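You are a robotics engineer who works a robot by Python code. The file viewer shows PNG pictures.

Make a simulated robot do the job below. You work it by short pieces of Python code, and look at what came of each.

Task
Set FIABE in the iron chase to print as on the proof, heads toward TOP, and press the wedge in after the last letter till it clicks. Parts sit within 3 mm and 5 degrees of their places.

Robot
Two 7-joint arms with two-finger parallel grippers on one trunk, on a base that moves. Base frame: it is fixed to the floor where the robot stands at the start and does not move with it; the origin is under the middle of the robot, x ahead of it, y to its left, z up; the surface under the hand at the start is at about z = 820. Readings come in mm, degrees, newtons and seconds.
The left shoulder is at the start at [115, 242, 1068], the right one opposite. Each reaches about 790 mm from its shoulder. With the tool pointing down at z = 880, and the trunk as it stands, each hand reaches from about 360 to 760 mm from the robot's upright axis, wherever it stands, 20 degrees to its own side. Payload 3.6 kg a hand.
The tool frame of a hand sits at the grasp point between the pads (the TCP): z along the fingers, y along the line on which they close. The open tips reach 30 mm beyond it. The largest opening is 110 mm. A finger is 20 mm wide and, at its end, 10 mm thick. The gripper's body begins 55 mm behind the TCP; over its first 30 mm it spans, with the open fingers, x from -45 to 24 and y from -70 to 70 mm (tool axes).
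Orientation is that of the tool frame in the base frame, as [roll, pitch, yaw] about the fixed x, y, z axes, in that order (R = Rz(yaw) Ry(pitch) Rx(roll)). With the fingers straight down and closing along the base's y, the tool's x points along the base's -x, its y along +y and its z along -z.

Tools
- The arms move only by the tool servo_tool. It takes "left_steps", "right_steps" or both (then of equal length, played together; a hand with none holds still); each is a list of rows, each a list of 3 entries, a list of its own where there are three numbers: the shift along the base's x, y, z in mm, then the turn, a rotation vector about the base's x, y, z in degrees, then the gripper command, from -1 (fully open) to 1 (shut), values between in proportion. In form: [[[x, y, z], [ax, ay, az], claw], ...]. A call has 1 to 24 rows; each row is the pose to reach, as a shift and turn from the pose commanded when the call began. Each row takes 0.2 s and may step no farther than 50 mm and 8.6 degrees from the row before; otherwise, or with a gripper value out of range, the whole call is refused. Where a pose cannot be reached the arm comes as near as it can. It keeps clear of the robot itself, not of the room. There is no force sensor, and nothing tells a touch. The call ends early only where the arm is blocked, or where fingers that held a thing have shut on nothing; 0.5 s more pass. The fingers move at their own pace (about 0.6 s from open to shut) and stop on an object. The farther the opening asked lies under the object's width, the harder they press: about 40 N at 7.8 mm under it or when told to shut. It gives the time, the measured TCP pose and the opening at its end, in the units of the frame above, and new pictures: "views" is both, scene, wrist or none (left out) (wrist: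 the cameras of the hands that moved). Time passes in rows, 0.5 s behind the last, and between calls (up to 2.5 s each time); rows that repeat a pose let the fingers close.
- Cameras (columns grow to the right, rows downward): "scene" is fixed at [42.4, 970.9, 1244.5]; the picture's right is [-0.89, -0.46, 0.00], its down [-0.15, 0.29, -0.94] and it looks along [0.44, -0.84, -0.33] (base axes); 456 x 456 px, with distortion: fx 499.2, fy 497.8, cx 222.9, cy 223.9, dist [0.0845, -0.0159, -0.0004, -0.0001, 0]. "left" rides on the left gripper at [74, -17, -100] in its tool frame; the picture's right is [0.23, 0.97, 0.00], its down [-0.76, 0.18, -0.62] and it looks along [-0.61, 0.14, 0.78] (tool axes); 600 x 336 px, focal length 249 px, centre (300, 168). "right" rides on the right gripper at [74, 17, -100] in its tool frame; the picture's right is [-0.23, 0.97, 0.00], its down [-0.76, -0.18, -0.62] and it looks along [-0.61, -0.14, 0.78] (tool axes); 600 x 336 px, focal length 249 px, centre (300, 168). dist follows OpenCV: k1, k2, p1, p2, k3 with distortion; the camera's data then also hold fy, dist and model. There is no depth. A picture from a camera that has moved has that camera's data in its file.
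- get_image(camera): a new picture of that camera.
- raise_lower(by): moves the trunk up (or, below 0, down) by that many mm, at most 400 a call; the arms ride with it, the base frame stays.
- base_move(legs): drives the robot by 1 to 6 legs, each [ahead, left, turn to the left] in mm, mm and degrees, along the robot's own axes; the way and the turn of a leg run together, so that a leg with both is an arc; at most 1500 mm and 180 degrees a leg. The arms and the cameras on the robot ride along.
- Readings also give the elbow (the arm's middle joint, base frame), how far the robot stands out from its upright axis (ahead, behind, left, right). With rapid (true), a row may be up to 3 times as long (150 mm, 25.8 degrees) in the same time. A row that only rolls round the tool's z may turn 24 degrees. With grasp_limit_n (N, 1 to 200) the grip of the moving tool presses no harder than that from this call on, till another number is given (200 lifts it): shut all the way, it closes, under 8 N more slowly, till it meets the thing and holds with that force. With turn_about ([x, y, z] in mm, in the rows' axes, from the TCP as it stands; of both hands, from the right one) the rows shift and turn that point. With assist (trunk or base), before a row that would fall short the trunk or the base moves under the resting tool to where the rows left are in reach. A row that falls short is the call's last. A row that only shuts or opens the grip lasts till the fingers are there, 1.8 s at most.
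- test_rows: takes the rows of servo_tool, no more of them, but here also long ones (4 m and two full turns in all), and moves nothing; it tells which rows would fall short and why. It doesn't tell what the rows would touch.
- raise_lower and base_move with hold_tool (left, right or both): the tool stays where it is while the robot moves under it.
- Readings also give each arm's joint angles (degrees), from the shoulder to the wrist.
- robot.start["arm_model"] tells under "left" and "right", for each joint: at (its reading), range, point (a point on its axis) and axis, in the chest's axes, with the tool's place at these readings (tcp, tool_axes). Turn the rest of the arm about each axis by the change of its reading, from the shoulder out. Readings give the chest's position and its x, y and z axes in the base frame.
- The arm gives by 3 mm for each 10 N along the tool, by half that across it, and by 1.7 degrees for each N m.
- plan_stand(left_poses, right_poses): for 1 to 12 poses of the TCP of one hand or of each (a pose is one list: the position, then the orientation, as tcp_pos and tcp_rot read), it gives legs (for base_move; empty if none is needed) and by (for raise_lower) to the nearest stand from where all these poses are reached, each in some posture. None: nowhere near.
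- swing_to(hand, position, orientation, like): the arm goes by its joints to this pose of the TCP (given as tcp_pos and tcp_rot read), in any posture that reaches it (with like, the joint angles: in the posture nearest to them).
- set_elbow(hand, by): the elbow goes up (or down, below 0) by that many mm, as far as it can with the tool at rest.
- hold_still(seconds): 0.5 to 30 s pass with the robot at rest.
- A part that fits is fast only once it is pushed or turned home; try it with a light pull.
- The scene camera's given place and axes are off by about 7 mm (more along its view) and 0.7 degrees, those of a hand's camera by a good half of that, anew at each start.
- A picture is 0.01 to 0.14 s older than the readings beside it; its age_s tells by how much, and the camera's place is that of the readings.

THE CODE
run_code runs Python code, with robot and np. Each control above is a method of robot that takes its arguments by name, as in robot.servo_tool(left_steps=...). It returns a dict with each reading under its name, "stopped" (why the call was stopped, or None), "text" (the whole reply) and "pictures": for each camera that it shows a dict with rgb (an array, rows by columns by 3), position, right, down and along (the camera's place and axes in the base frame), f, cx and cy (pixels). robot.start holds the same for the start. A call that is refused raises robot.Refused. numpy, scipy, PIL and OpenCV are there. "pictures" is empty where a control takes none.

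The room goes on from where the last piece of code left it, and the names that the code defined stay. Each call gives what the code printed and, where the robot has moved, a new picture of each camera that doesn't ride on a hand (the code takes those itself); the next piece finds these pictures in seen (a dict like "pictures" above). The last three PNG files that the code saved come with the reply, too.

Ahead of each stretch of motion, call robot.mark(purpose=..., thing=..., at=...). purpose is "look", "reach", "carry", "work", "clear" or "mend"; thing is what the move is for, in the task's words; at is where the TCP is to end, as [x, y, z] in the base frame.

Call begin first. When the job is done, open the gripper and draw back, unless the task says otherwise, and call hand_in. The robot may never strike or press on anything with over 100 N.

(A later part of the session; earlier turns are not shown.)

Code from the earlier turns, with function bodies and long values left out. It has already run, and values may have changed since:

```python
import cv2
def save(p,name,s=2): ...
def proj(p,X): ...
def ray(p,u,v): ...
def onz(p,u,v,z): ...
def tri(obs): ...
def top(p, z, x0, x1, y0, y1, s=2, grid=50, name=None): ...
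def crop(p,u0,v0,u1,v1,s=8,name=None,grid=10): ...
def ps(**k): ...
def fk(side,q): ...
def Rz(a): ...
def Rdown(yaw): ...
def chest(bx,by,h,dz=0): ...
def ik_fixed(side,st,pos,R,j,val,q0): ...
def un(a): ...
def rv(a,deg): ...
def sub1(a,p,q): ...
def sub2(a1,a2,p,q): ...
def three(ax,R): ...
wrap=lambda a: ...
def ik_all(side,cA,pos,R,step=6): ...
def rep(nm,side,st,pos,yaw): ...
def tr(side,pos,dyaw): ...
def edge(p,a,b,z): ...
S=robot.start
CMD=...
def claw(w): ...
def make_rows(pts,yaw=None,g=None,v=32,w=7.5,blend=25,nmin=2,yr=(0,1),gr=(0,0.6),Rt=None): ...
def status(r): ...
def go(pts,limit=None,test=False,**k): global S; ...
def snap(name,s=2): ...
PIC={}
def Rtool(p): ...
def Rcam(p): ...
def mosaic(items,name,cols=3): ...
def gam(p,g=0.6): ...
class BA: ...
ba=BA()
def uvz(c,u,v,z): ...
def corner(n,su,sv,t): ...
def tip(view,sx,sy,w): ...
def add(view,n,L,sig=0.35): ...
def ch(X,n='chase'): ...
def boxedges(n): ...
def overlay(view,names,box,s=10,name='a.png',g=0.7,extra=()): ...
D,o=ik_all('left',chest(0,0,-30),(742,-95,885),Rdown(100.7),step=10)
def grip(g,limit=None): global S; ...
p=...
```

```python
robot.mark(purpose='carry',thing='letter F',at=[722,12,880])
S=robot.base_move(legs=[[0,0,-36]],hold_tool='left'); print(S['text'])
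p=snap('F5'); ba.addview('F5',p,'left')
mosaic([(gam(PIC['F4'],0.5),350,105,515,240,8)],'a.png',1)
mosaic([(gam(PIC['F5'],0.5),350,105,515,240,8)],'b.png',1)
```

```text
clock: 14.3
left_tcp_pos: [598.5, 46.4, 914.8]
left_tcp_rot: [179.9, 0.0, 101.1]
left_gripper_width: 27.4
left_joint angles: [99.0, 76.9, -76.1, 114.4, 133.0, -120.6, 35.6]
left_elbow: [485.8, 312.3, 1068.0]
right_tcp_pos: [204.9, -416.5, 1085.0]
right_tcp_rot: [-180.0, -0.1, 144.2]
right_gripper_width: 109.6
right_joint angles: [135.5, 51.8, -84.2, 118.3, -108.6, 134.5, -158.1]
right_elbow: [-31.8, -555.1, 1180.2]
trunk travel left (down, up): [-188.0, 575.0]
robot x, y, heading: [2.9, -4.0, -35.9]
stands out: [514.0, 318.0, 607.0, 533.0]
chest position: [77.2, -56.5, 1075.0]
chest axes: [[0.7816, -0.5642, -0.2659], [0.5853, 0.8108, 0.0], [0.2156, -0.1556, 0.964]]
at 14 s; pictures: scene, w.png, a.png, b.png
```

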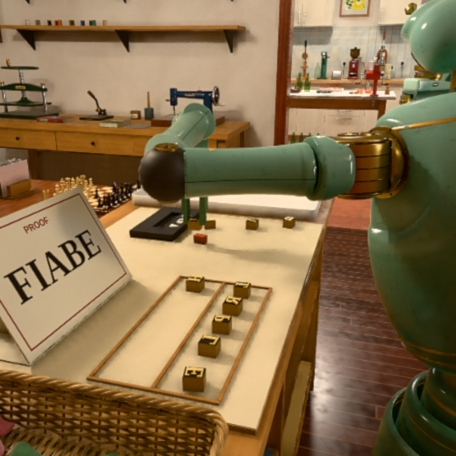

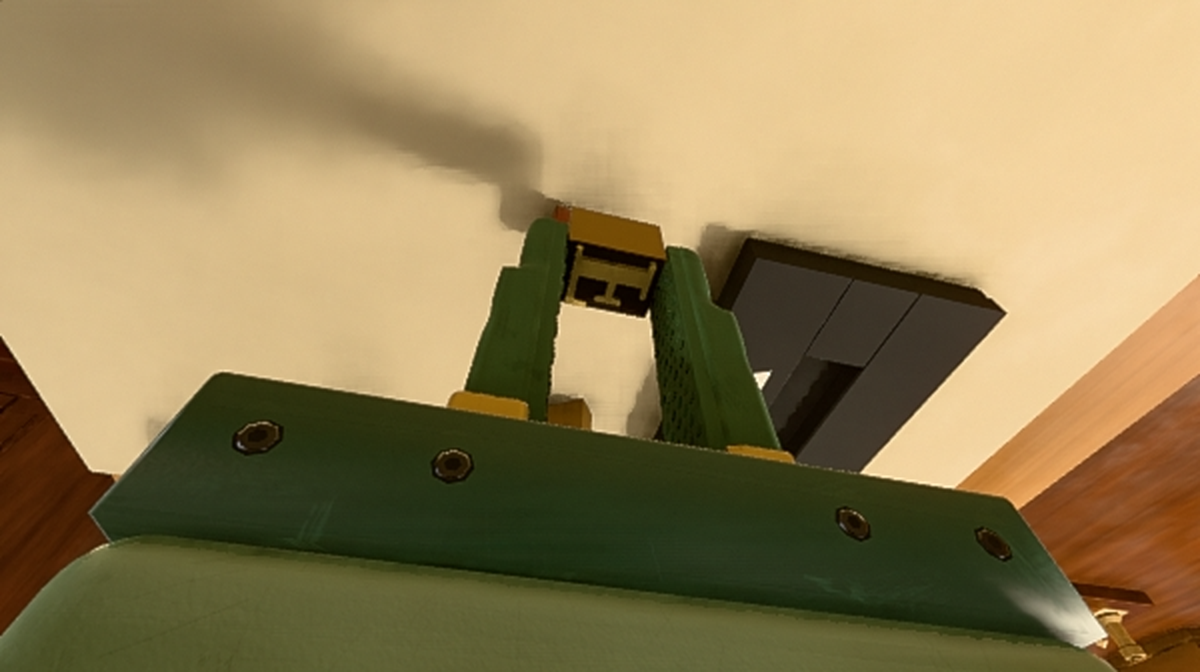

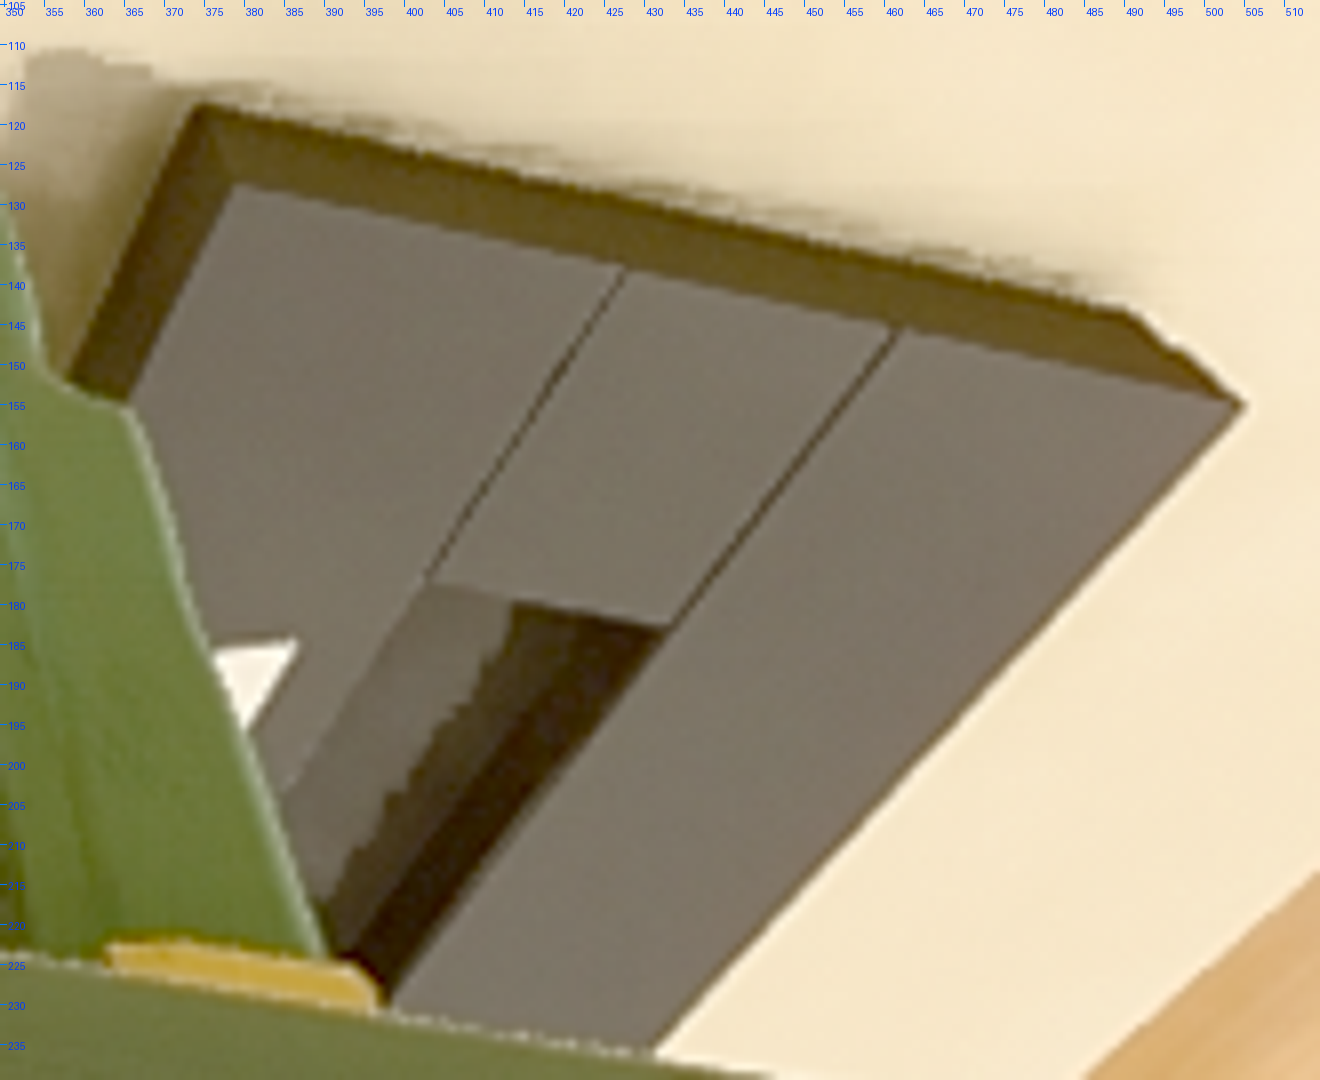

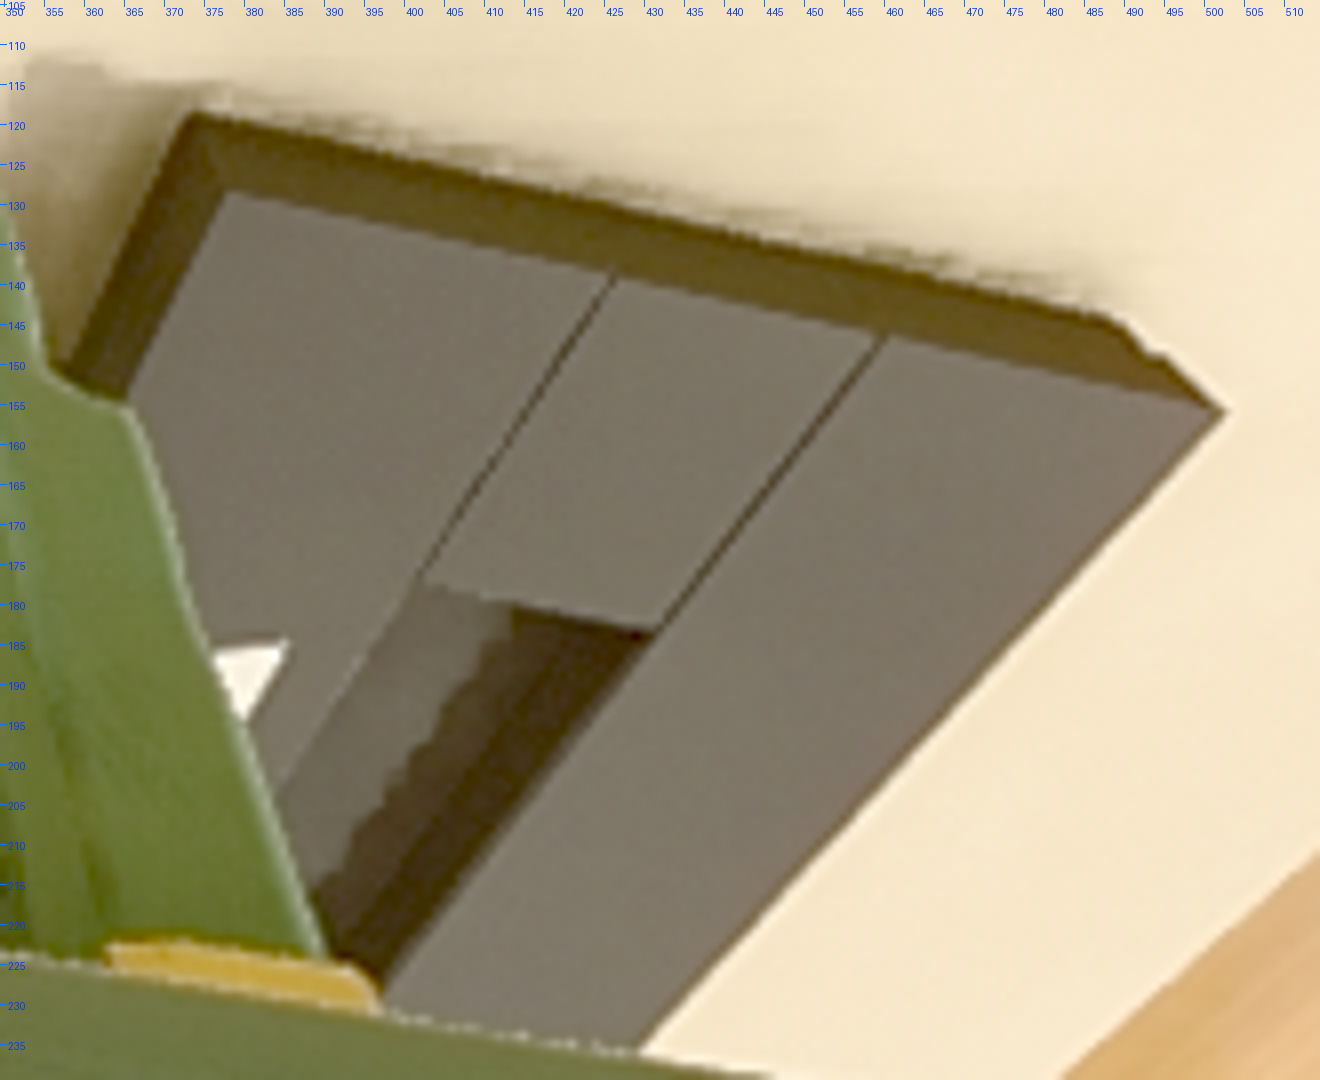

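```python
from scipy.ndimage import map_coordinates, gaussian_filter1d
def measure(view,fn,t0=0.05,t1=0.95,rad=2.5,mode='edge',n=None,box=None,pol=0):
    p=ba.cam(view); a,b=proj(p,np.array(fn(ba.val))); L=np.hypot(*(b-a)); d=(b-a)/L; nr=np.array([-d[1],d[0]])
    img=p['rgb'].astype(float).mean(2); n=n or int(np.clip(L*(t1-t0)/7,2,12)); o=np.arange(-rad-2,rad+2.01,0.1); pts=[]; offs=[]
    ts=np.linspace(t0,t1,n+1)
    for k in range(n):
        tt=np.linspace(ts[k],ts[k+1],14); C=a+np.outer(tt,b-a)
        if box is not None and not all(box(*c) for c in C[[0,-1]]): continue
        if C[:,0].min()<4 or C[:,1].min()<4 or C[:,0].max()>img.shape[1]-5 or C[:,1].max()>img.shape[0]-5: continue
        G=C[:,None,:]+o[None,:,None]*nr; pr=map_coordinates(img,[G[...,1],G[...,0]],order=3).mean(0)
        if mode=='edge':
            g=gaussian_filter1d(pr,4,order=1); g=np.abs(g) if pol==0 else g*pol
        else: g=gaussian_filter1d(pr,6,order=2)
        g[np.abs(o)>rad]=-1e9; i=np.argmax(g)
        if abs(o[i])>rad-0.15: continue
        pts.append(C.mean(0)+o[i]*nr); offs.append(o[i])
    return np.array(pts),np.array(offs)
def addline(view,fn,tag,sig=0.3,**k):
    ba.obs=[o for o in ba.obs if not(o[1]==view and o[5]==tag)]
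    pts,offs=measure(view,fn,**k); print(view,tag,offs.round(1))
    if len(pts): ba.obs.append(('l',view,fn,pts,sig,tag))
ba.par('slot',[14.7,64,-64,11,15],[2,4,4,3,2]) # groove half width, +end, -end, depth, wall half width
def cp(V,u,v,dz=0): return uvz(V['chase'],u,v,V['z'][0]+V['chase'][5]+dz)
def cedge(a,b,n='chase'): return lambda V:(corner(n,*a)(V),corner(n,*b)(V))
groove=lambda su:(lambda V:(cp(V,su*V['slot'][0],V['chase'][4]/2),cp(V,su*V['slot'][0],V['slot'][1])))
wall=lambda su,bot=0:(lambda V:(cp(V,su*V['slot'][4],V['slot'][1],-bot*V['slot'][3]),cp(V,su*V['slot'][4],V['slot'][2],-bot*V['slot'][3])))
send=lambda i,bot=0:(lambda V:(cp(V,-V['slot'][0],V['slot'][i],-bot*V['slot'][3]),cp(V,V['slot'][0],V['slot'][i],-bot*V['slot'][3])))
add('F4','chase',[(-1,1,0,373.8,116.8),(-1,1,1,378.7,127.0),(1,1,0,490.7,143.2),(1,1,1,505.5,155.0)])
add('F5','chase',[(-1,1,0,373.0,117.9),(-1,1,1,377.6,128.0),(1,1,0,488.3,144.1),(1,1,1,503.1,155.8)])
add('F2','chase',[(1,1,0,590.5,292.2)],0.6)
ba.solve()
free=lambda u,v: v<186+(u-108)*0.156-3 and u>366+(v-155)*0.36+4-(20 if v<150 else 0)
for vw in ('F4','F5'):
    addline(vw,cedge((1,1,1),(1,-1,1)),'far',box=free)
    addline(vw,cedge((-1,1,1),(1,1,1)),'endtop')
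    addline(vw,cedge((-1,1,1),(-1,-1,1)),'near',t1=0.18,t0=0.02)
    addline(vw,groove(1),'g+',mode='line'); addline(vw,groove(-1),'g-',mode='line')
    addline(vw,send(1),'s+',t0=0.45,t1=0.9)
    addline(vw,wall(1),'w+',box=free,t1=0.6); addline(vw,wall(-1),'w-',t1=0.35)
ba.solve(); ba.show('c_left','z','body','chase','slot','F','fing')
V=ba.val
overlay('F5',['chase'],(370,160,450,240),14,g=0.4,extra=[cp(V,V['slot'][4],v,-d) for v in (40,10) for d in (0,8,10,12)])
```

```text
rms 0.8126223913480357
  big start tip [-0.23 -1.16]
  big F5 chase(1, 1, 0) [ 0.91 -0.15]
  big F5 chase(1, 1, 1) [-0.88  0.1 ]
F4 far [-0.8 -0.7 -0.6 -0.6 -0.5 -0.5 -0.4]
F4 endtop [-0.1 -0.1 -0.2 -0.2 -0.2 -0.1 -0.1 -0.1 -0.1 -0.2 -0.2 -0.2]
F4 near [-0.1 -0.  -0. ]
F4 g+ [-0.9 -0.8 -0.8 -0.8 -0.8 -0.7]
F4 g- [-0.6 -0.5 -0.6 -0.5 -0.4]
F4 s+ [0.2 0.1]
F4 w+ [-0.8 -0.8 -0.8 -0.8 -0.7 -0.6]
F4 w- [-0.6 -0.6 -0.6 -0.6]
F5 far [-0.8 -0.7 -0.7 -0.6 -0.6 -0.5 -0.5]
F5 endtop [-0.  -0.  -0.  -0.1 -0.  -0.  -0.  -0.  -0.1 -0.1 -0.1 -0.1]
F5 near [-0.   0.1  0.1]
F5 g+ [-0.9 -0.9 -0.8 -0.8 -0.8]
F5 g- [-0.5 -0.5 -0.6 -0.4 -0.5]
F5 s+ [0.3 0.3]
F5 w+ [-0.9 -0.8 -0.8 -0.7 -0.8 -0.7]
F5 w- [-0.7 -0.7 -0.6 -0.7]
rms 0.7690446028579078
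  big start tip [-0.27 -1.18]
  big F4 chase(1, 1, 0) [ 1.41 -0.1 ]
  big F5 chase(1, 1, 0) [ 1.55 -0.18]
c_left [-1.16 -2.86  0.46  0.18  0.08 -0.2 ] +- [0.31 0.24 0.5  0.07 0.08 0.07]
z [830.98] +- [0.73]
body [27.48 20.81] +- [0.12 0.2 ]
chase [731.19 -37.58  11.01 109.67 207.74  18.05] +- [0.63 0.74 0.11 0.44 1.17 0.22]
slot [ 14.87  63.57 -64.    11.    15.12] +- [0.09 0.59 4.   3.   0.1 ]
F [356.3  105.78  15.46  20.67] +- [0.24 0.34 0.19 0.15]
fing [ 9.75  0.87 30.02] +- [0.1  0.14 0.3 ]
at 14 s; pictures: a.png
```

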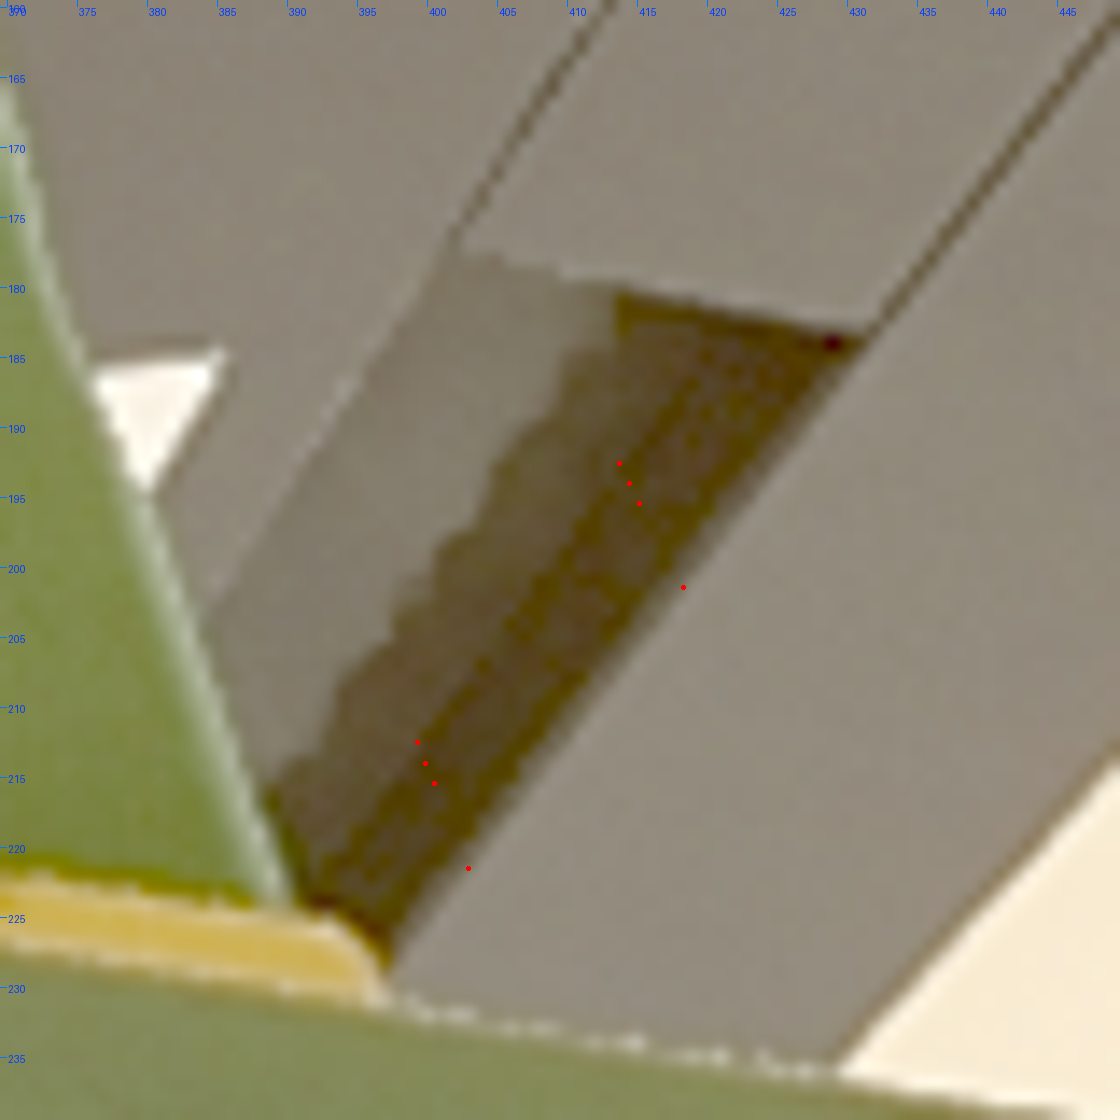

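```python
ba.obs=[(o[0],o[1],o[2],o[3],(1.2 if (o[5].startswith('chase(') and o[5].endswith('0)')) else o[4]),o[5]) for o in ba.obs]
def hcorner(view,n,sy,sx,t,h=None):
    h=h or 'h'+n
    def f(V):
        tt,R=ba.tool(view,V); a=V[h]
        loc=cv2.Rodrigues(np.radians(a[3:6]))[0]@np.array([sx*V[n][3]/2,sy*V['body'][0]/2,-t*V['body'][1]])
        return tt+R@(a[:3]+loc)
    return f
def addh(view,n,L,sig=0.3):
    if 'h'+n not in ba.val: ba.par('h'+n,[0,0,42.3,0,0,0],[8,0.3,2,0.2,0.7,0.3])
    for sy,sx,t,u,v in L: ba.pt(view,hcorner(view,n,sy,sx,t),(u,v),sig,f'h{n}{sy,sx,t}')
Lf=[(-1,1,1,283.7,118.8),(1,1,1,332.8,129.1),(1,-1,1,322.0,158.2),(-1,1,0,285.4,102.1),(1,1,0,329.2,112.3)]
add('F3','F',Lf,0.3); addh('F3','F',Lf)
ba.solve(); ba.show('c_left','z','body','chase','slot','F','hF')
CMD['p']=ba.tool('F5')[0]+[0,0,0.5]; CMD['yaw']=101.0; CMD['R']=Rdown(101.0)
V=ba.val; T=cp(V,0,V['slot'][1]-10.4-1.0-V['hF'][0]); T[2]=899; print(T)
robot.mark(purpose='carry',thing='letter F',at=[T[0],T[1],880])
go([T+[-25,8,12],T],yaw=90+V['chase'][2],v=30)
p=snap('F6'); ba.addview('F6',p,'left')
slotpts=lambda V:[cp(V,su*V['slot'][0],v) for su in (-1,1) for v in (V['chase'][4]/2,V['slot'][1],V['slot'][2])]
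overlay('F6',['chase'],(215,10,425,220),6,g=0.5,extra=slotpts(V))
```

```text
rms 0.6302613663464067
  big start tip [-0.24 -1.08]
c_left [-0.84 -2.66  0.47  0.09 -0.02 -0.19] +- [0.33 0.25 0.49 0.07 0.09 0.07]
z [830.82] +- [0.69]
body [27.56 20.9 ] +- [0.11 0.17]
chase [731.35 -38.07  11.   109.85 208.55  18.15] +- [0.7  0.77 0.12 0.5  1.27 0.49]
slot [ 14.88  63.86 -64.    11.    15.13] +- [0.09 0.65 4.   3.   0.1 ]
F [356.36 105.61  15.37  20.64] +- [0.22 0.32 0.17 0.13]
hF [-0.6  -0.23 42.51  0.02  0.21  0.05] +- [0.43 0.15 0.81 0.18 0.43 0.22]
[721.227  14.013 899.   ]
t 16.1 stop None tcp [722.8, 14.9, 898.1] [180.0, 0.0, 101.1] w 27.4 | cmd [721.23  14.01 899.  ] 101.0 q [96.7, 59.7, -73.3, 79.3, 125.7, -121.5, 17.2] el [528.0, 230.8, 1048.9] base [2.9, -4.0, -35.9]
at 16 s; pictures: scene, w.png, a.png
```

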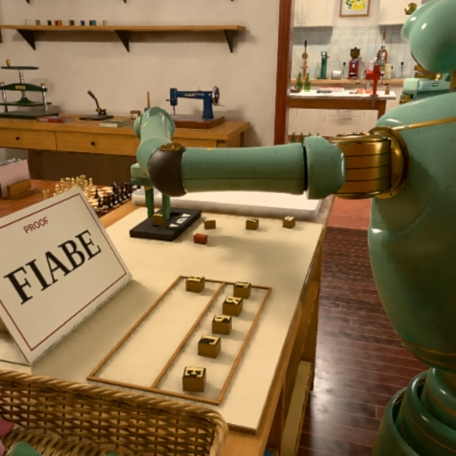

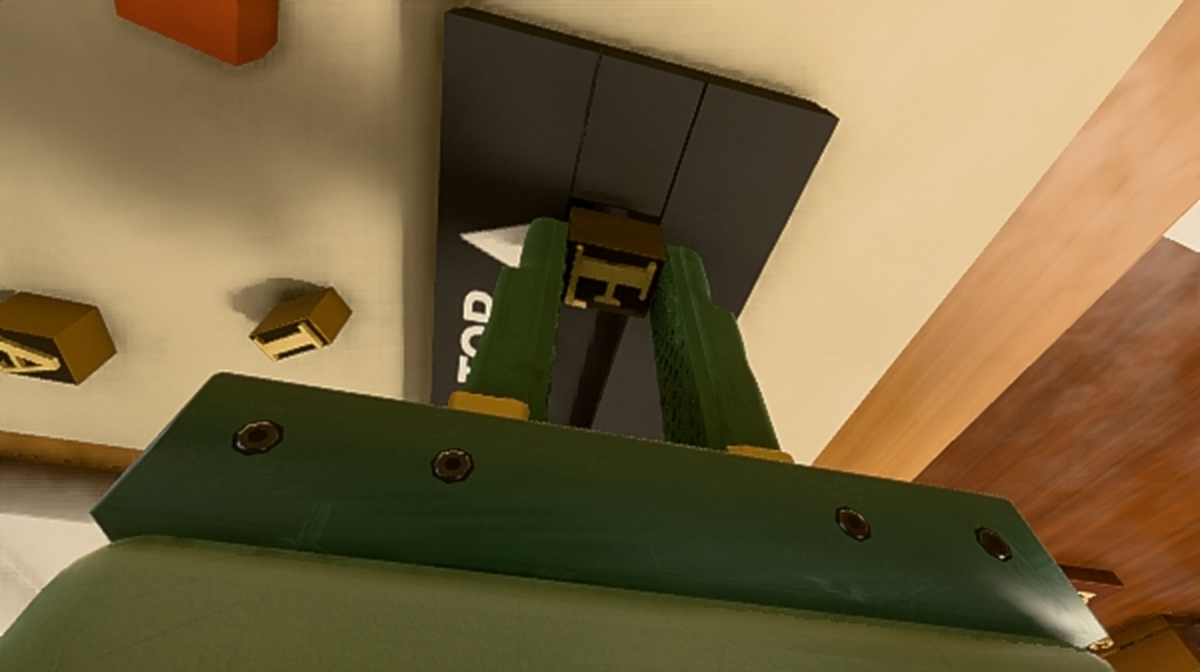

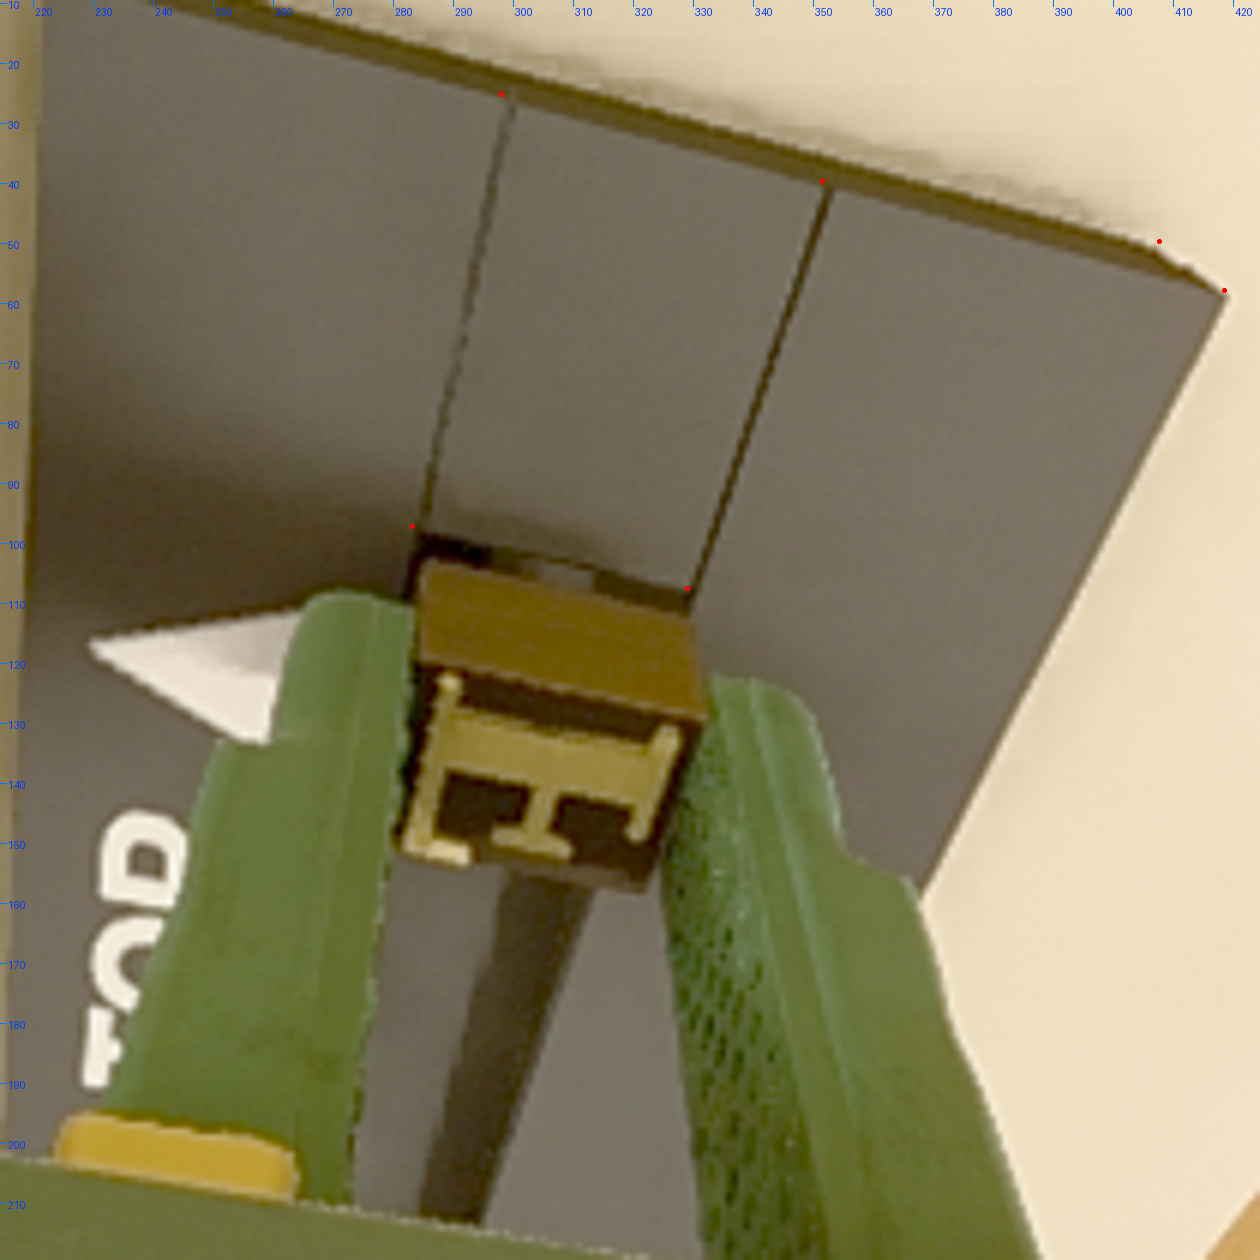

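```python
def chaselines(vw,tfar=0.4,tnear=0.7,end=True):
    addline(vw,cedge((1,1,1),(1,-1,1)),'far',t0=0.02,t1=tfar)
    addline(vw,cedge((-1,1,1),(1,1,1)),'endtop',pol=1)
    addline(vw,cedge((-1,1,1),(-1,-1,1)),'near',t0=0.02,t1=tnear)
    addline(vw,groove(1),'g+',mode='line'); addline(vw,groove(-1),'g-',mode='line',sig=0.6)
    if end: addline(vw,send(1),'s+',t0=0.1,t1=0.9,pol=-1)
chaselines('F6'); addline('F6',wall(1),'w+',t0=0.4,t1=0.9,sig=0.5)
ba.solve(); ba.show('c_left','z','body','chase','slot','F','hF','v_F6')
def held(view,n):
    C=np.array([ch(hcorner(view,n,sy,sx,0)(ba.val)) for sx in (1,-1) for sy in (-1,1)]); C[:,2]-=ba.val['z'][0]+ba.val['chase'][5]; print(C.round(2)); return C
held('F6','F'); print(ba.tool('F6')[0])
mosaic([(gam(PIC['F6']),115,130,185,190,10),(gam(PIC['F6']),0,135,70,195,10)],'a.png',2)
crop(gam(PIC['F6'],0.45),270,80,345,125,18,'b.png',grid=5)
crop(gam(PIC['F6'],0.8),50,0,150,45,12,'c.png',grid=5)
```

```text
F6 far [-1.4 -1.3 -1.3 -1.1 -1.1 -1.1 -1.2 -1.2 -1.1 -1.  -0.9 -0.9]
F6 endtop [0.6 0.6 0.6 0.6 0.6 0.7 0.7 0.8 0.7 0.7 0.7 0.8]
F6 near [-1.5 -1.3 -1.5 -1.5 -1.4 -1.6 -1.4 -1.5 -1.2 -1.1 -1.  -1.2]
F6 g+ [-1.6 -1.5 -1.5 -1.4 -1.4 -1.3 -1.3 -1.3 -1.3]
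F6 g- [-1.5 -1.5 -1.5 -1.6 -1.6 -1.9 -1.3 -1.3 -1.4]
F6 s+ [ 0.2  0.1 -0.4 -0.3  0.3]
F6 w+ [-1.3 -1.1 -1.2 -1.1 -1.1 -1.1 -1.1 -1.  -0.8]
rms 0.6006458782795493
  big start tip [-0.21 -1.07]
c_left [-0.79 -2.7   0.38  0.09 -0.01 -0.19] +- [0.31 0.19 0.49 0.07 0.06 0.06]
z [830.45] +- [0.61]
body [27.62 20.96] +- [0.1  0.17]
chase [732.18 -38.33  10.99 110.45 208.65  17.82] +- [0.33 0.66 0.09 0.27 1.22 0.44]
slot [ 14.97  63.92 -64.    11.    15.25] +- [0.05 0.62 4.   3.   0.08]
F [356.4  105.47  15.37  20.69] +- [0.21 0.3  0.17 0.13]
hF [-0.71 -0.21 42.73  0.02  0.2   0.05] +- [0.41 0.15 0.79 0.18 0.43 0.22]
v_F6 [-0.13  0.    0.06 -0.01 -0.    0.  ] +- [0.23 0.2  0.21 0.06 0.06 0.05]
[[-14.04  64.12   7.18]
 [ 13.58  64.16   7.19]
 [-14.01  43.43   7.1 ]
 [ 13.61  43.47   7.11]]
[721.756  15.156 898.152]
at 16 s; pictures: a.png, b.png, c.png
```

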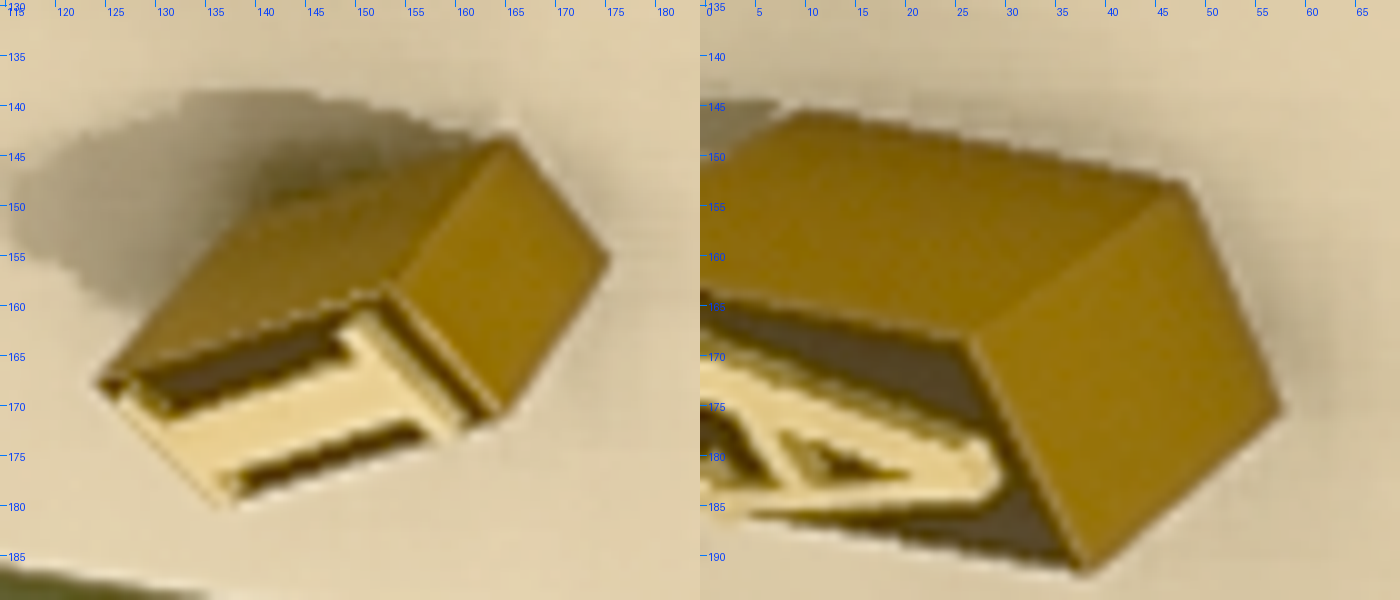

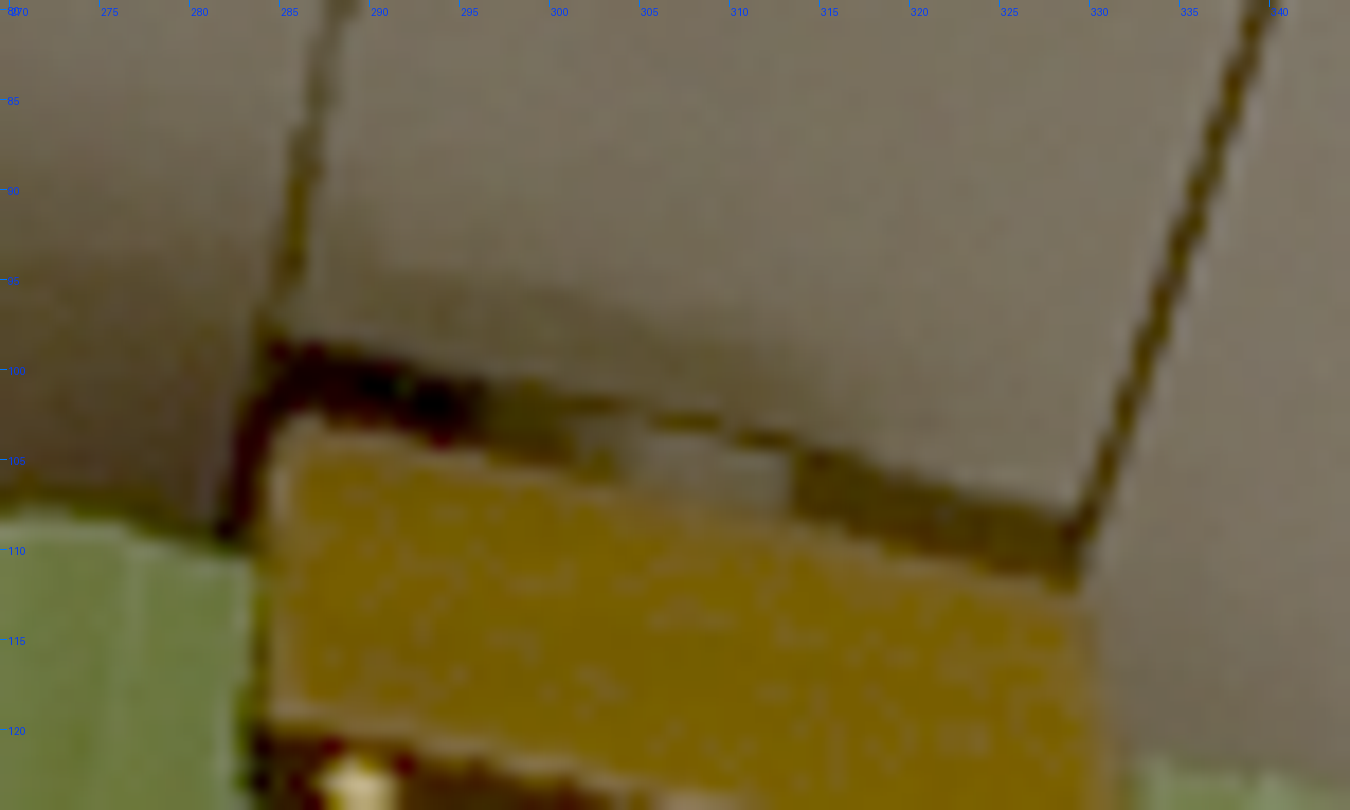

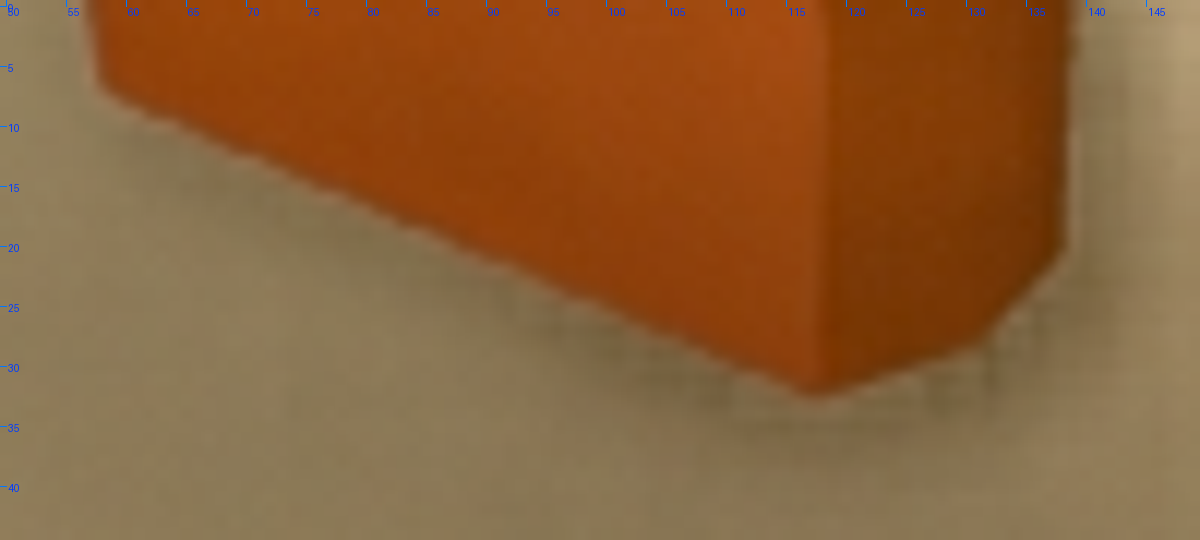

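```python
ba.par('I',[628,-72,42,13],[30,30,20,8])
add('F6','I',[(1,1,0,165.4,142.3),(1,-1,0,175.5,155.2),(1,-1,1,164.9,171.4),(1,1,1,152.9,158.1),(-1,1,1,123.6,167.6),(-1,1,0,139.2,151.0)])
add('F6','A',[(-1,1,0,9.7,145.2),(1,1,0,47.9,152.7),(1,-1,0,57.9,175.4),(1,-1,1,38.3,192.2),(1,1,1,26.4,168.4)])
def duv(u,v,z=0): return Rz(ba.val['chase'][2])@np.array([u,v,z])
c=CMD['p'].copy()
robot.mark(purpose='carry',thing='letter F',at=[722.2,14.2,879])
go([c+duv(0.2,-1.7,-3),c+duv(0.2,-1.7,-12),c+duv(0.2,-1.0,-18.6)],v=4,blend=1.5)
p=snap('F7'); ba.addview('F7',p,'left')
chaselines('F7',end=False)
ba.solve(); ba.show('c_left','z','body','chase','slot','F','hF','I','A','v_F7'); held('F7','F'); print(ba.tool('F7')[0])
V=ba.val
overlay('F7',[],(260,85,350,170),14,g=0.5,extra=slotpts(V)+[hcorner('F7','F',sy,sx,1)(V) for sx in (1,-1) for sy in (1,-1)])
```

```text
t 17.7 stop None tcp [722.5, 12.7, 880.7] [180.0, 0.0, 101.1] w 27.4 | cmd [721.61  13.07 880.4 ] 101.0 q [94.3, 59.5, -72.9, 79.1, 123.2, -118.6, 15.4] el [532.0, 230.0, 1043.5] base [2.9, -4.0, -35.9]
F7 far [0.4 0.4 0.5 0.5 0.4 0.5 0.5 0.5 0.5 0.6 0.5 0.5]
F7 endtop [-0.6 -0.5 -0.6 -0.6 -0.6 -0.5 -0.4 -0.4 -0.5 -0.5 -0.4 -0.4]
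F7 near [ 0.2  0.3 -0.  -0.1 -0.3 -0.2 -0.  -0.1 -0.3 -0.3  0.2 -0.1]
F7 g+ [0.3 0.3 0.2 0.3 0.2 0.3 0.2 0.3 0.3]
F7 g- [ 0.2  0.2 -0.1 -0.3  0.1  0.1  0.2 -0.1 -0.1  0.1]
rms 0.6377016721704607
  big start tip [-0.17 -1.21]
  big F6 I(-1, 1, 0) [-1.55  0.73]
c_left [-0.57 -2.57  0.34  0.03 -0.07 -0.26] +- [0.29 0.17 0.49 0.06 0.05 0.05]
z [829.76] +- [0.54]
body [27.68 21.07] +- [0.08 0.13]
chase [732.23 -38.75  11.02 110.41 209.59  18.55] +- [0.26 0.58 0.07 0.24 1.05 0.32]
slot [ 14.97  64.36 -64.    11.    15.26] +- [0.04 0.53 4.   3.   0.08]
F [356.57 105.18  15.44  20.78] +- [0.2  0.27 0.17 0.11]
hF [-0.9  -0.17 43.03  0.04  0.11  0.02] +- [0.4  0.15 0.76 0.18 0.42 0.22]
I [629.32 -74.68  43.83  13.28] +- [0.27 0.36 0.55 0.26]
A [ 535.31 -126.48    9.03   25.92] +- [0.35 0.38 0.33 0.21]
v_F7 [ 0.05 -0.14  0.27 -0.   -0.02  0.01] +- [0.17 0.16 0.17 0.06 0.06 0.05]
[[-13.78  62.82 -10.18]
 [ 13.91  62.85 -10.17]
 [-13.75  42.03 -10.21]
 [ 13.93  42.06 -10.2 ]]
[722.229  13.667 881.143]
at 18 s; pictures: scene, w.png, a.png
```

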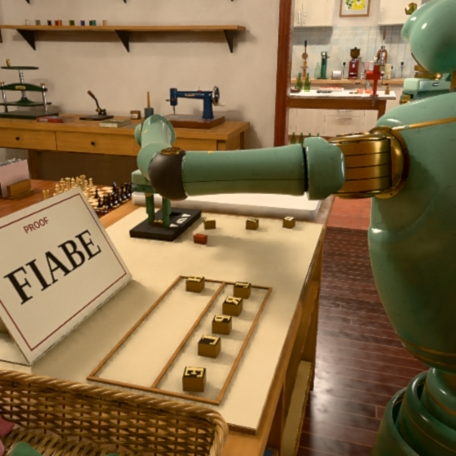

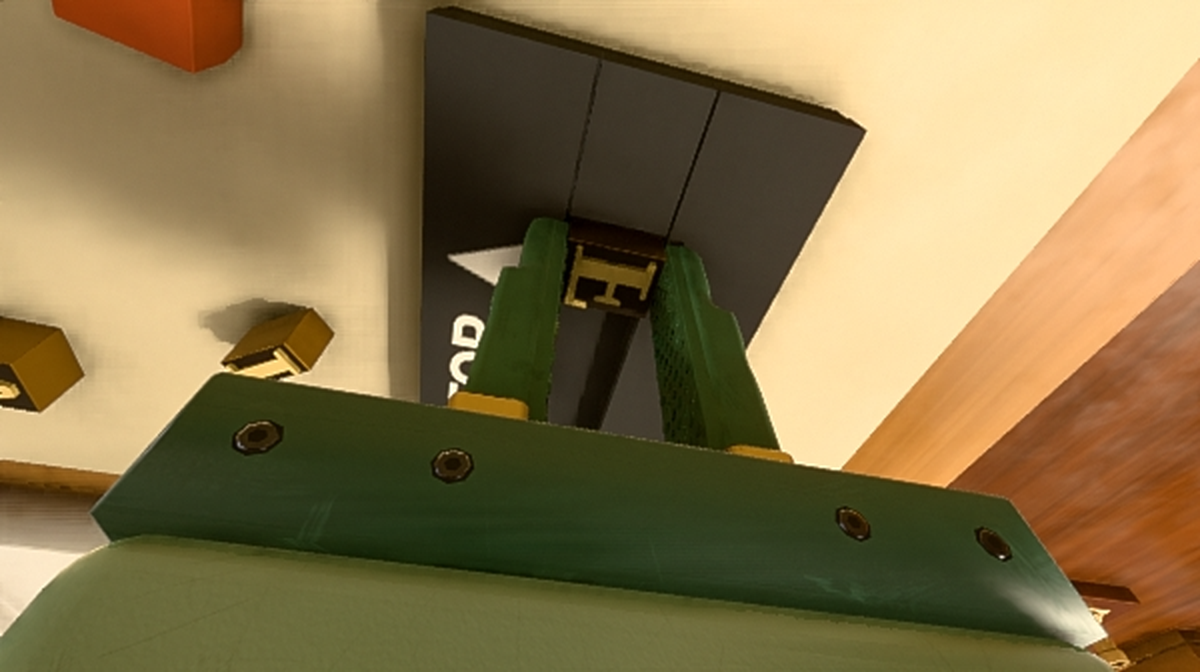

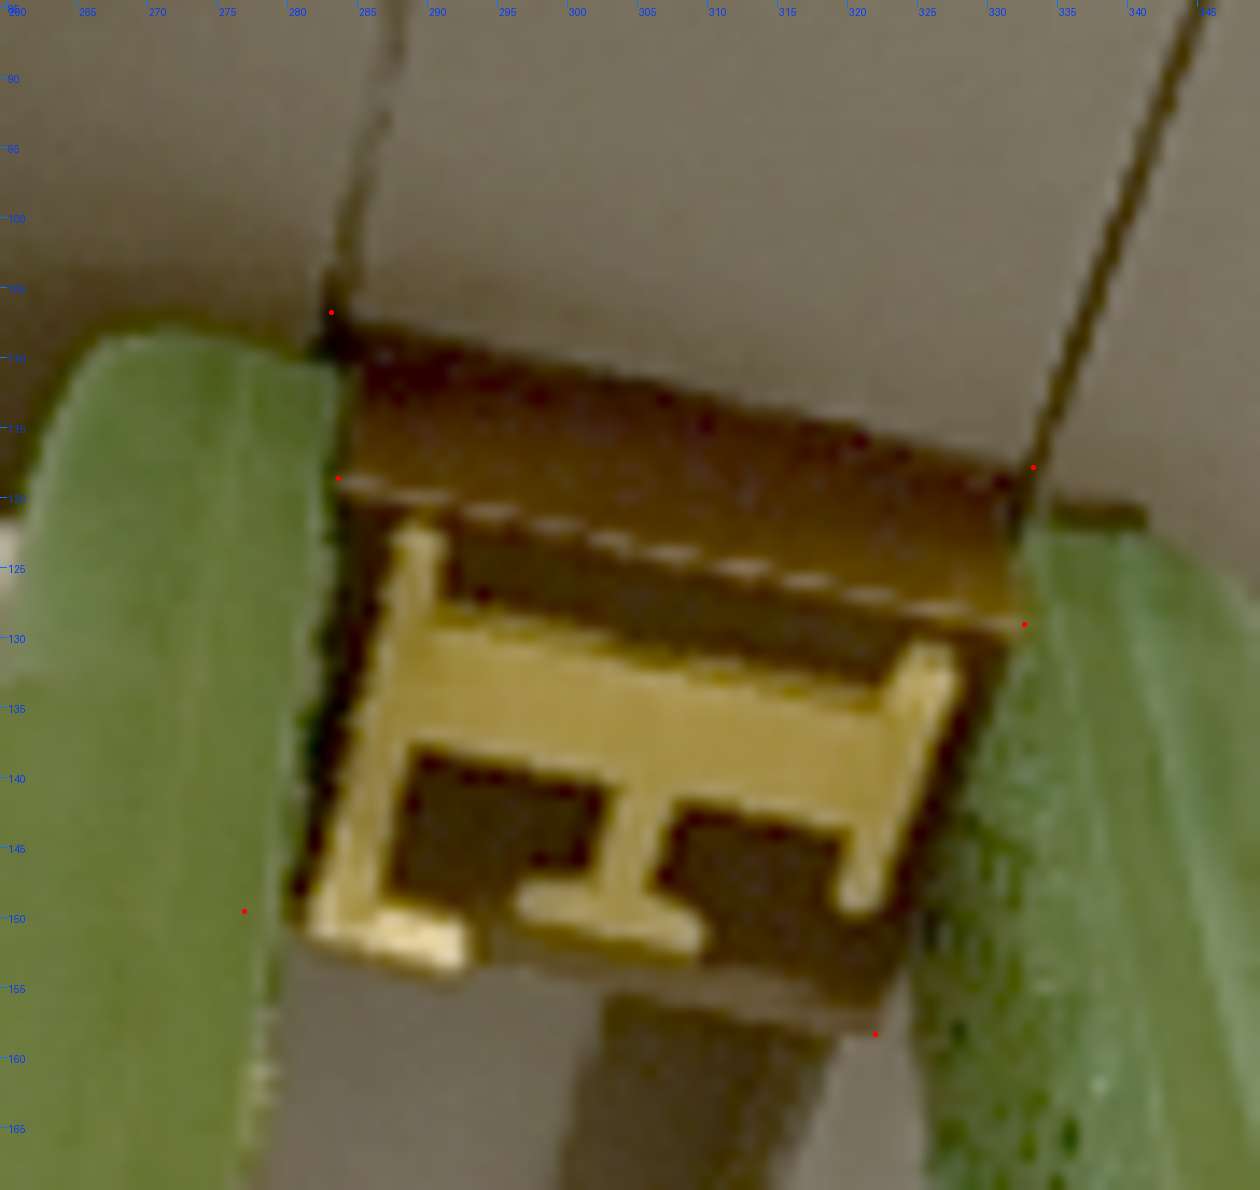

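```python
ba.obs=[o for o in ba.obs if not(o[1]=='F6' and o[5]=='I(-1, 1, 0)')]
robot.mark(purpose='clear',thing='letter F',at=[722,13.5,905])
grip(claw(40))
p=snap('F8'); ba.addview('F8',p,'left')
OFF=np.array([0.6,0.8,-0.85])
V=ba.val; G=uvz(V['I'],0,-3.8,872.3); print(G)
robot.mark(purpose='reach',thing='letter I',at=G.round(1).tolist())
c=CMD['p'].copy()
go([[c[0],c[1],912],G-OFF+[0,0,38],G-OFF],yaw=90+V['I'][2],v=25,yr=(0.12,0.85),blend=18)
p=snap('I1'); ba.addview('I1',p,'left')
overlay('I1',['I'],(255,85,355,170),12)
crop(gam(PIC['I1'],0.5),380,0,600,200,6,'b.png')
```

```text
t 18.3 stop None tcp [722.5, 12.6, 879.9] [180.0, -0.1, 101.1] w 40.5 | cmd [721.61  13.07 880.4 ] 101.0 q [94.2, 59.3, -72.9, 78.9, 123.0, -118.5, 15.3] el [529.1, 229.5, 1044.1] base [2.9, -4.0, -35.9]
[631.953 -77.421 872.3  ]
t 20.8 stop None tcp [630.2, -78.4, 872.8] [179.8, -0.3, 133.9] w 40.5 | cmd [631.35 -78.22 873.15] 133.83 q [99.7, 53.4, -83.4, 95.4, 123.9, -113.2, 68.6] el [540.0, 194.7, 1052.1] base [2.9, -4.0, -35.9]
at 21 s; pictures: scene, w.png, a.png, b.png
```

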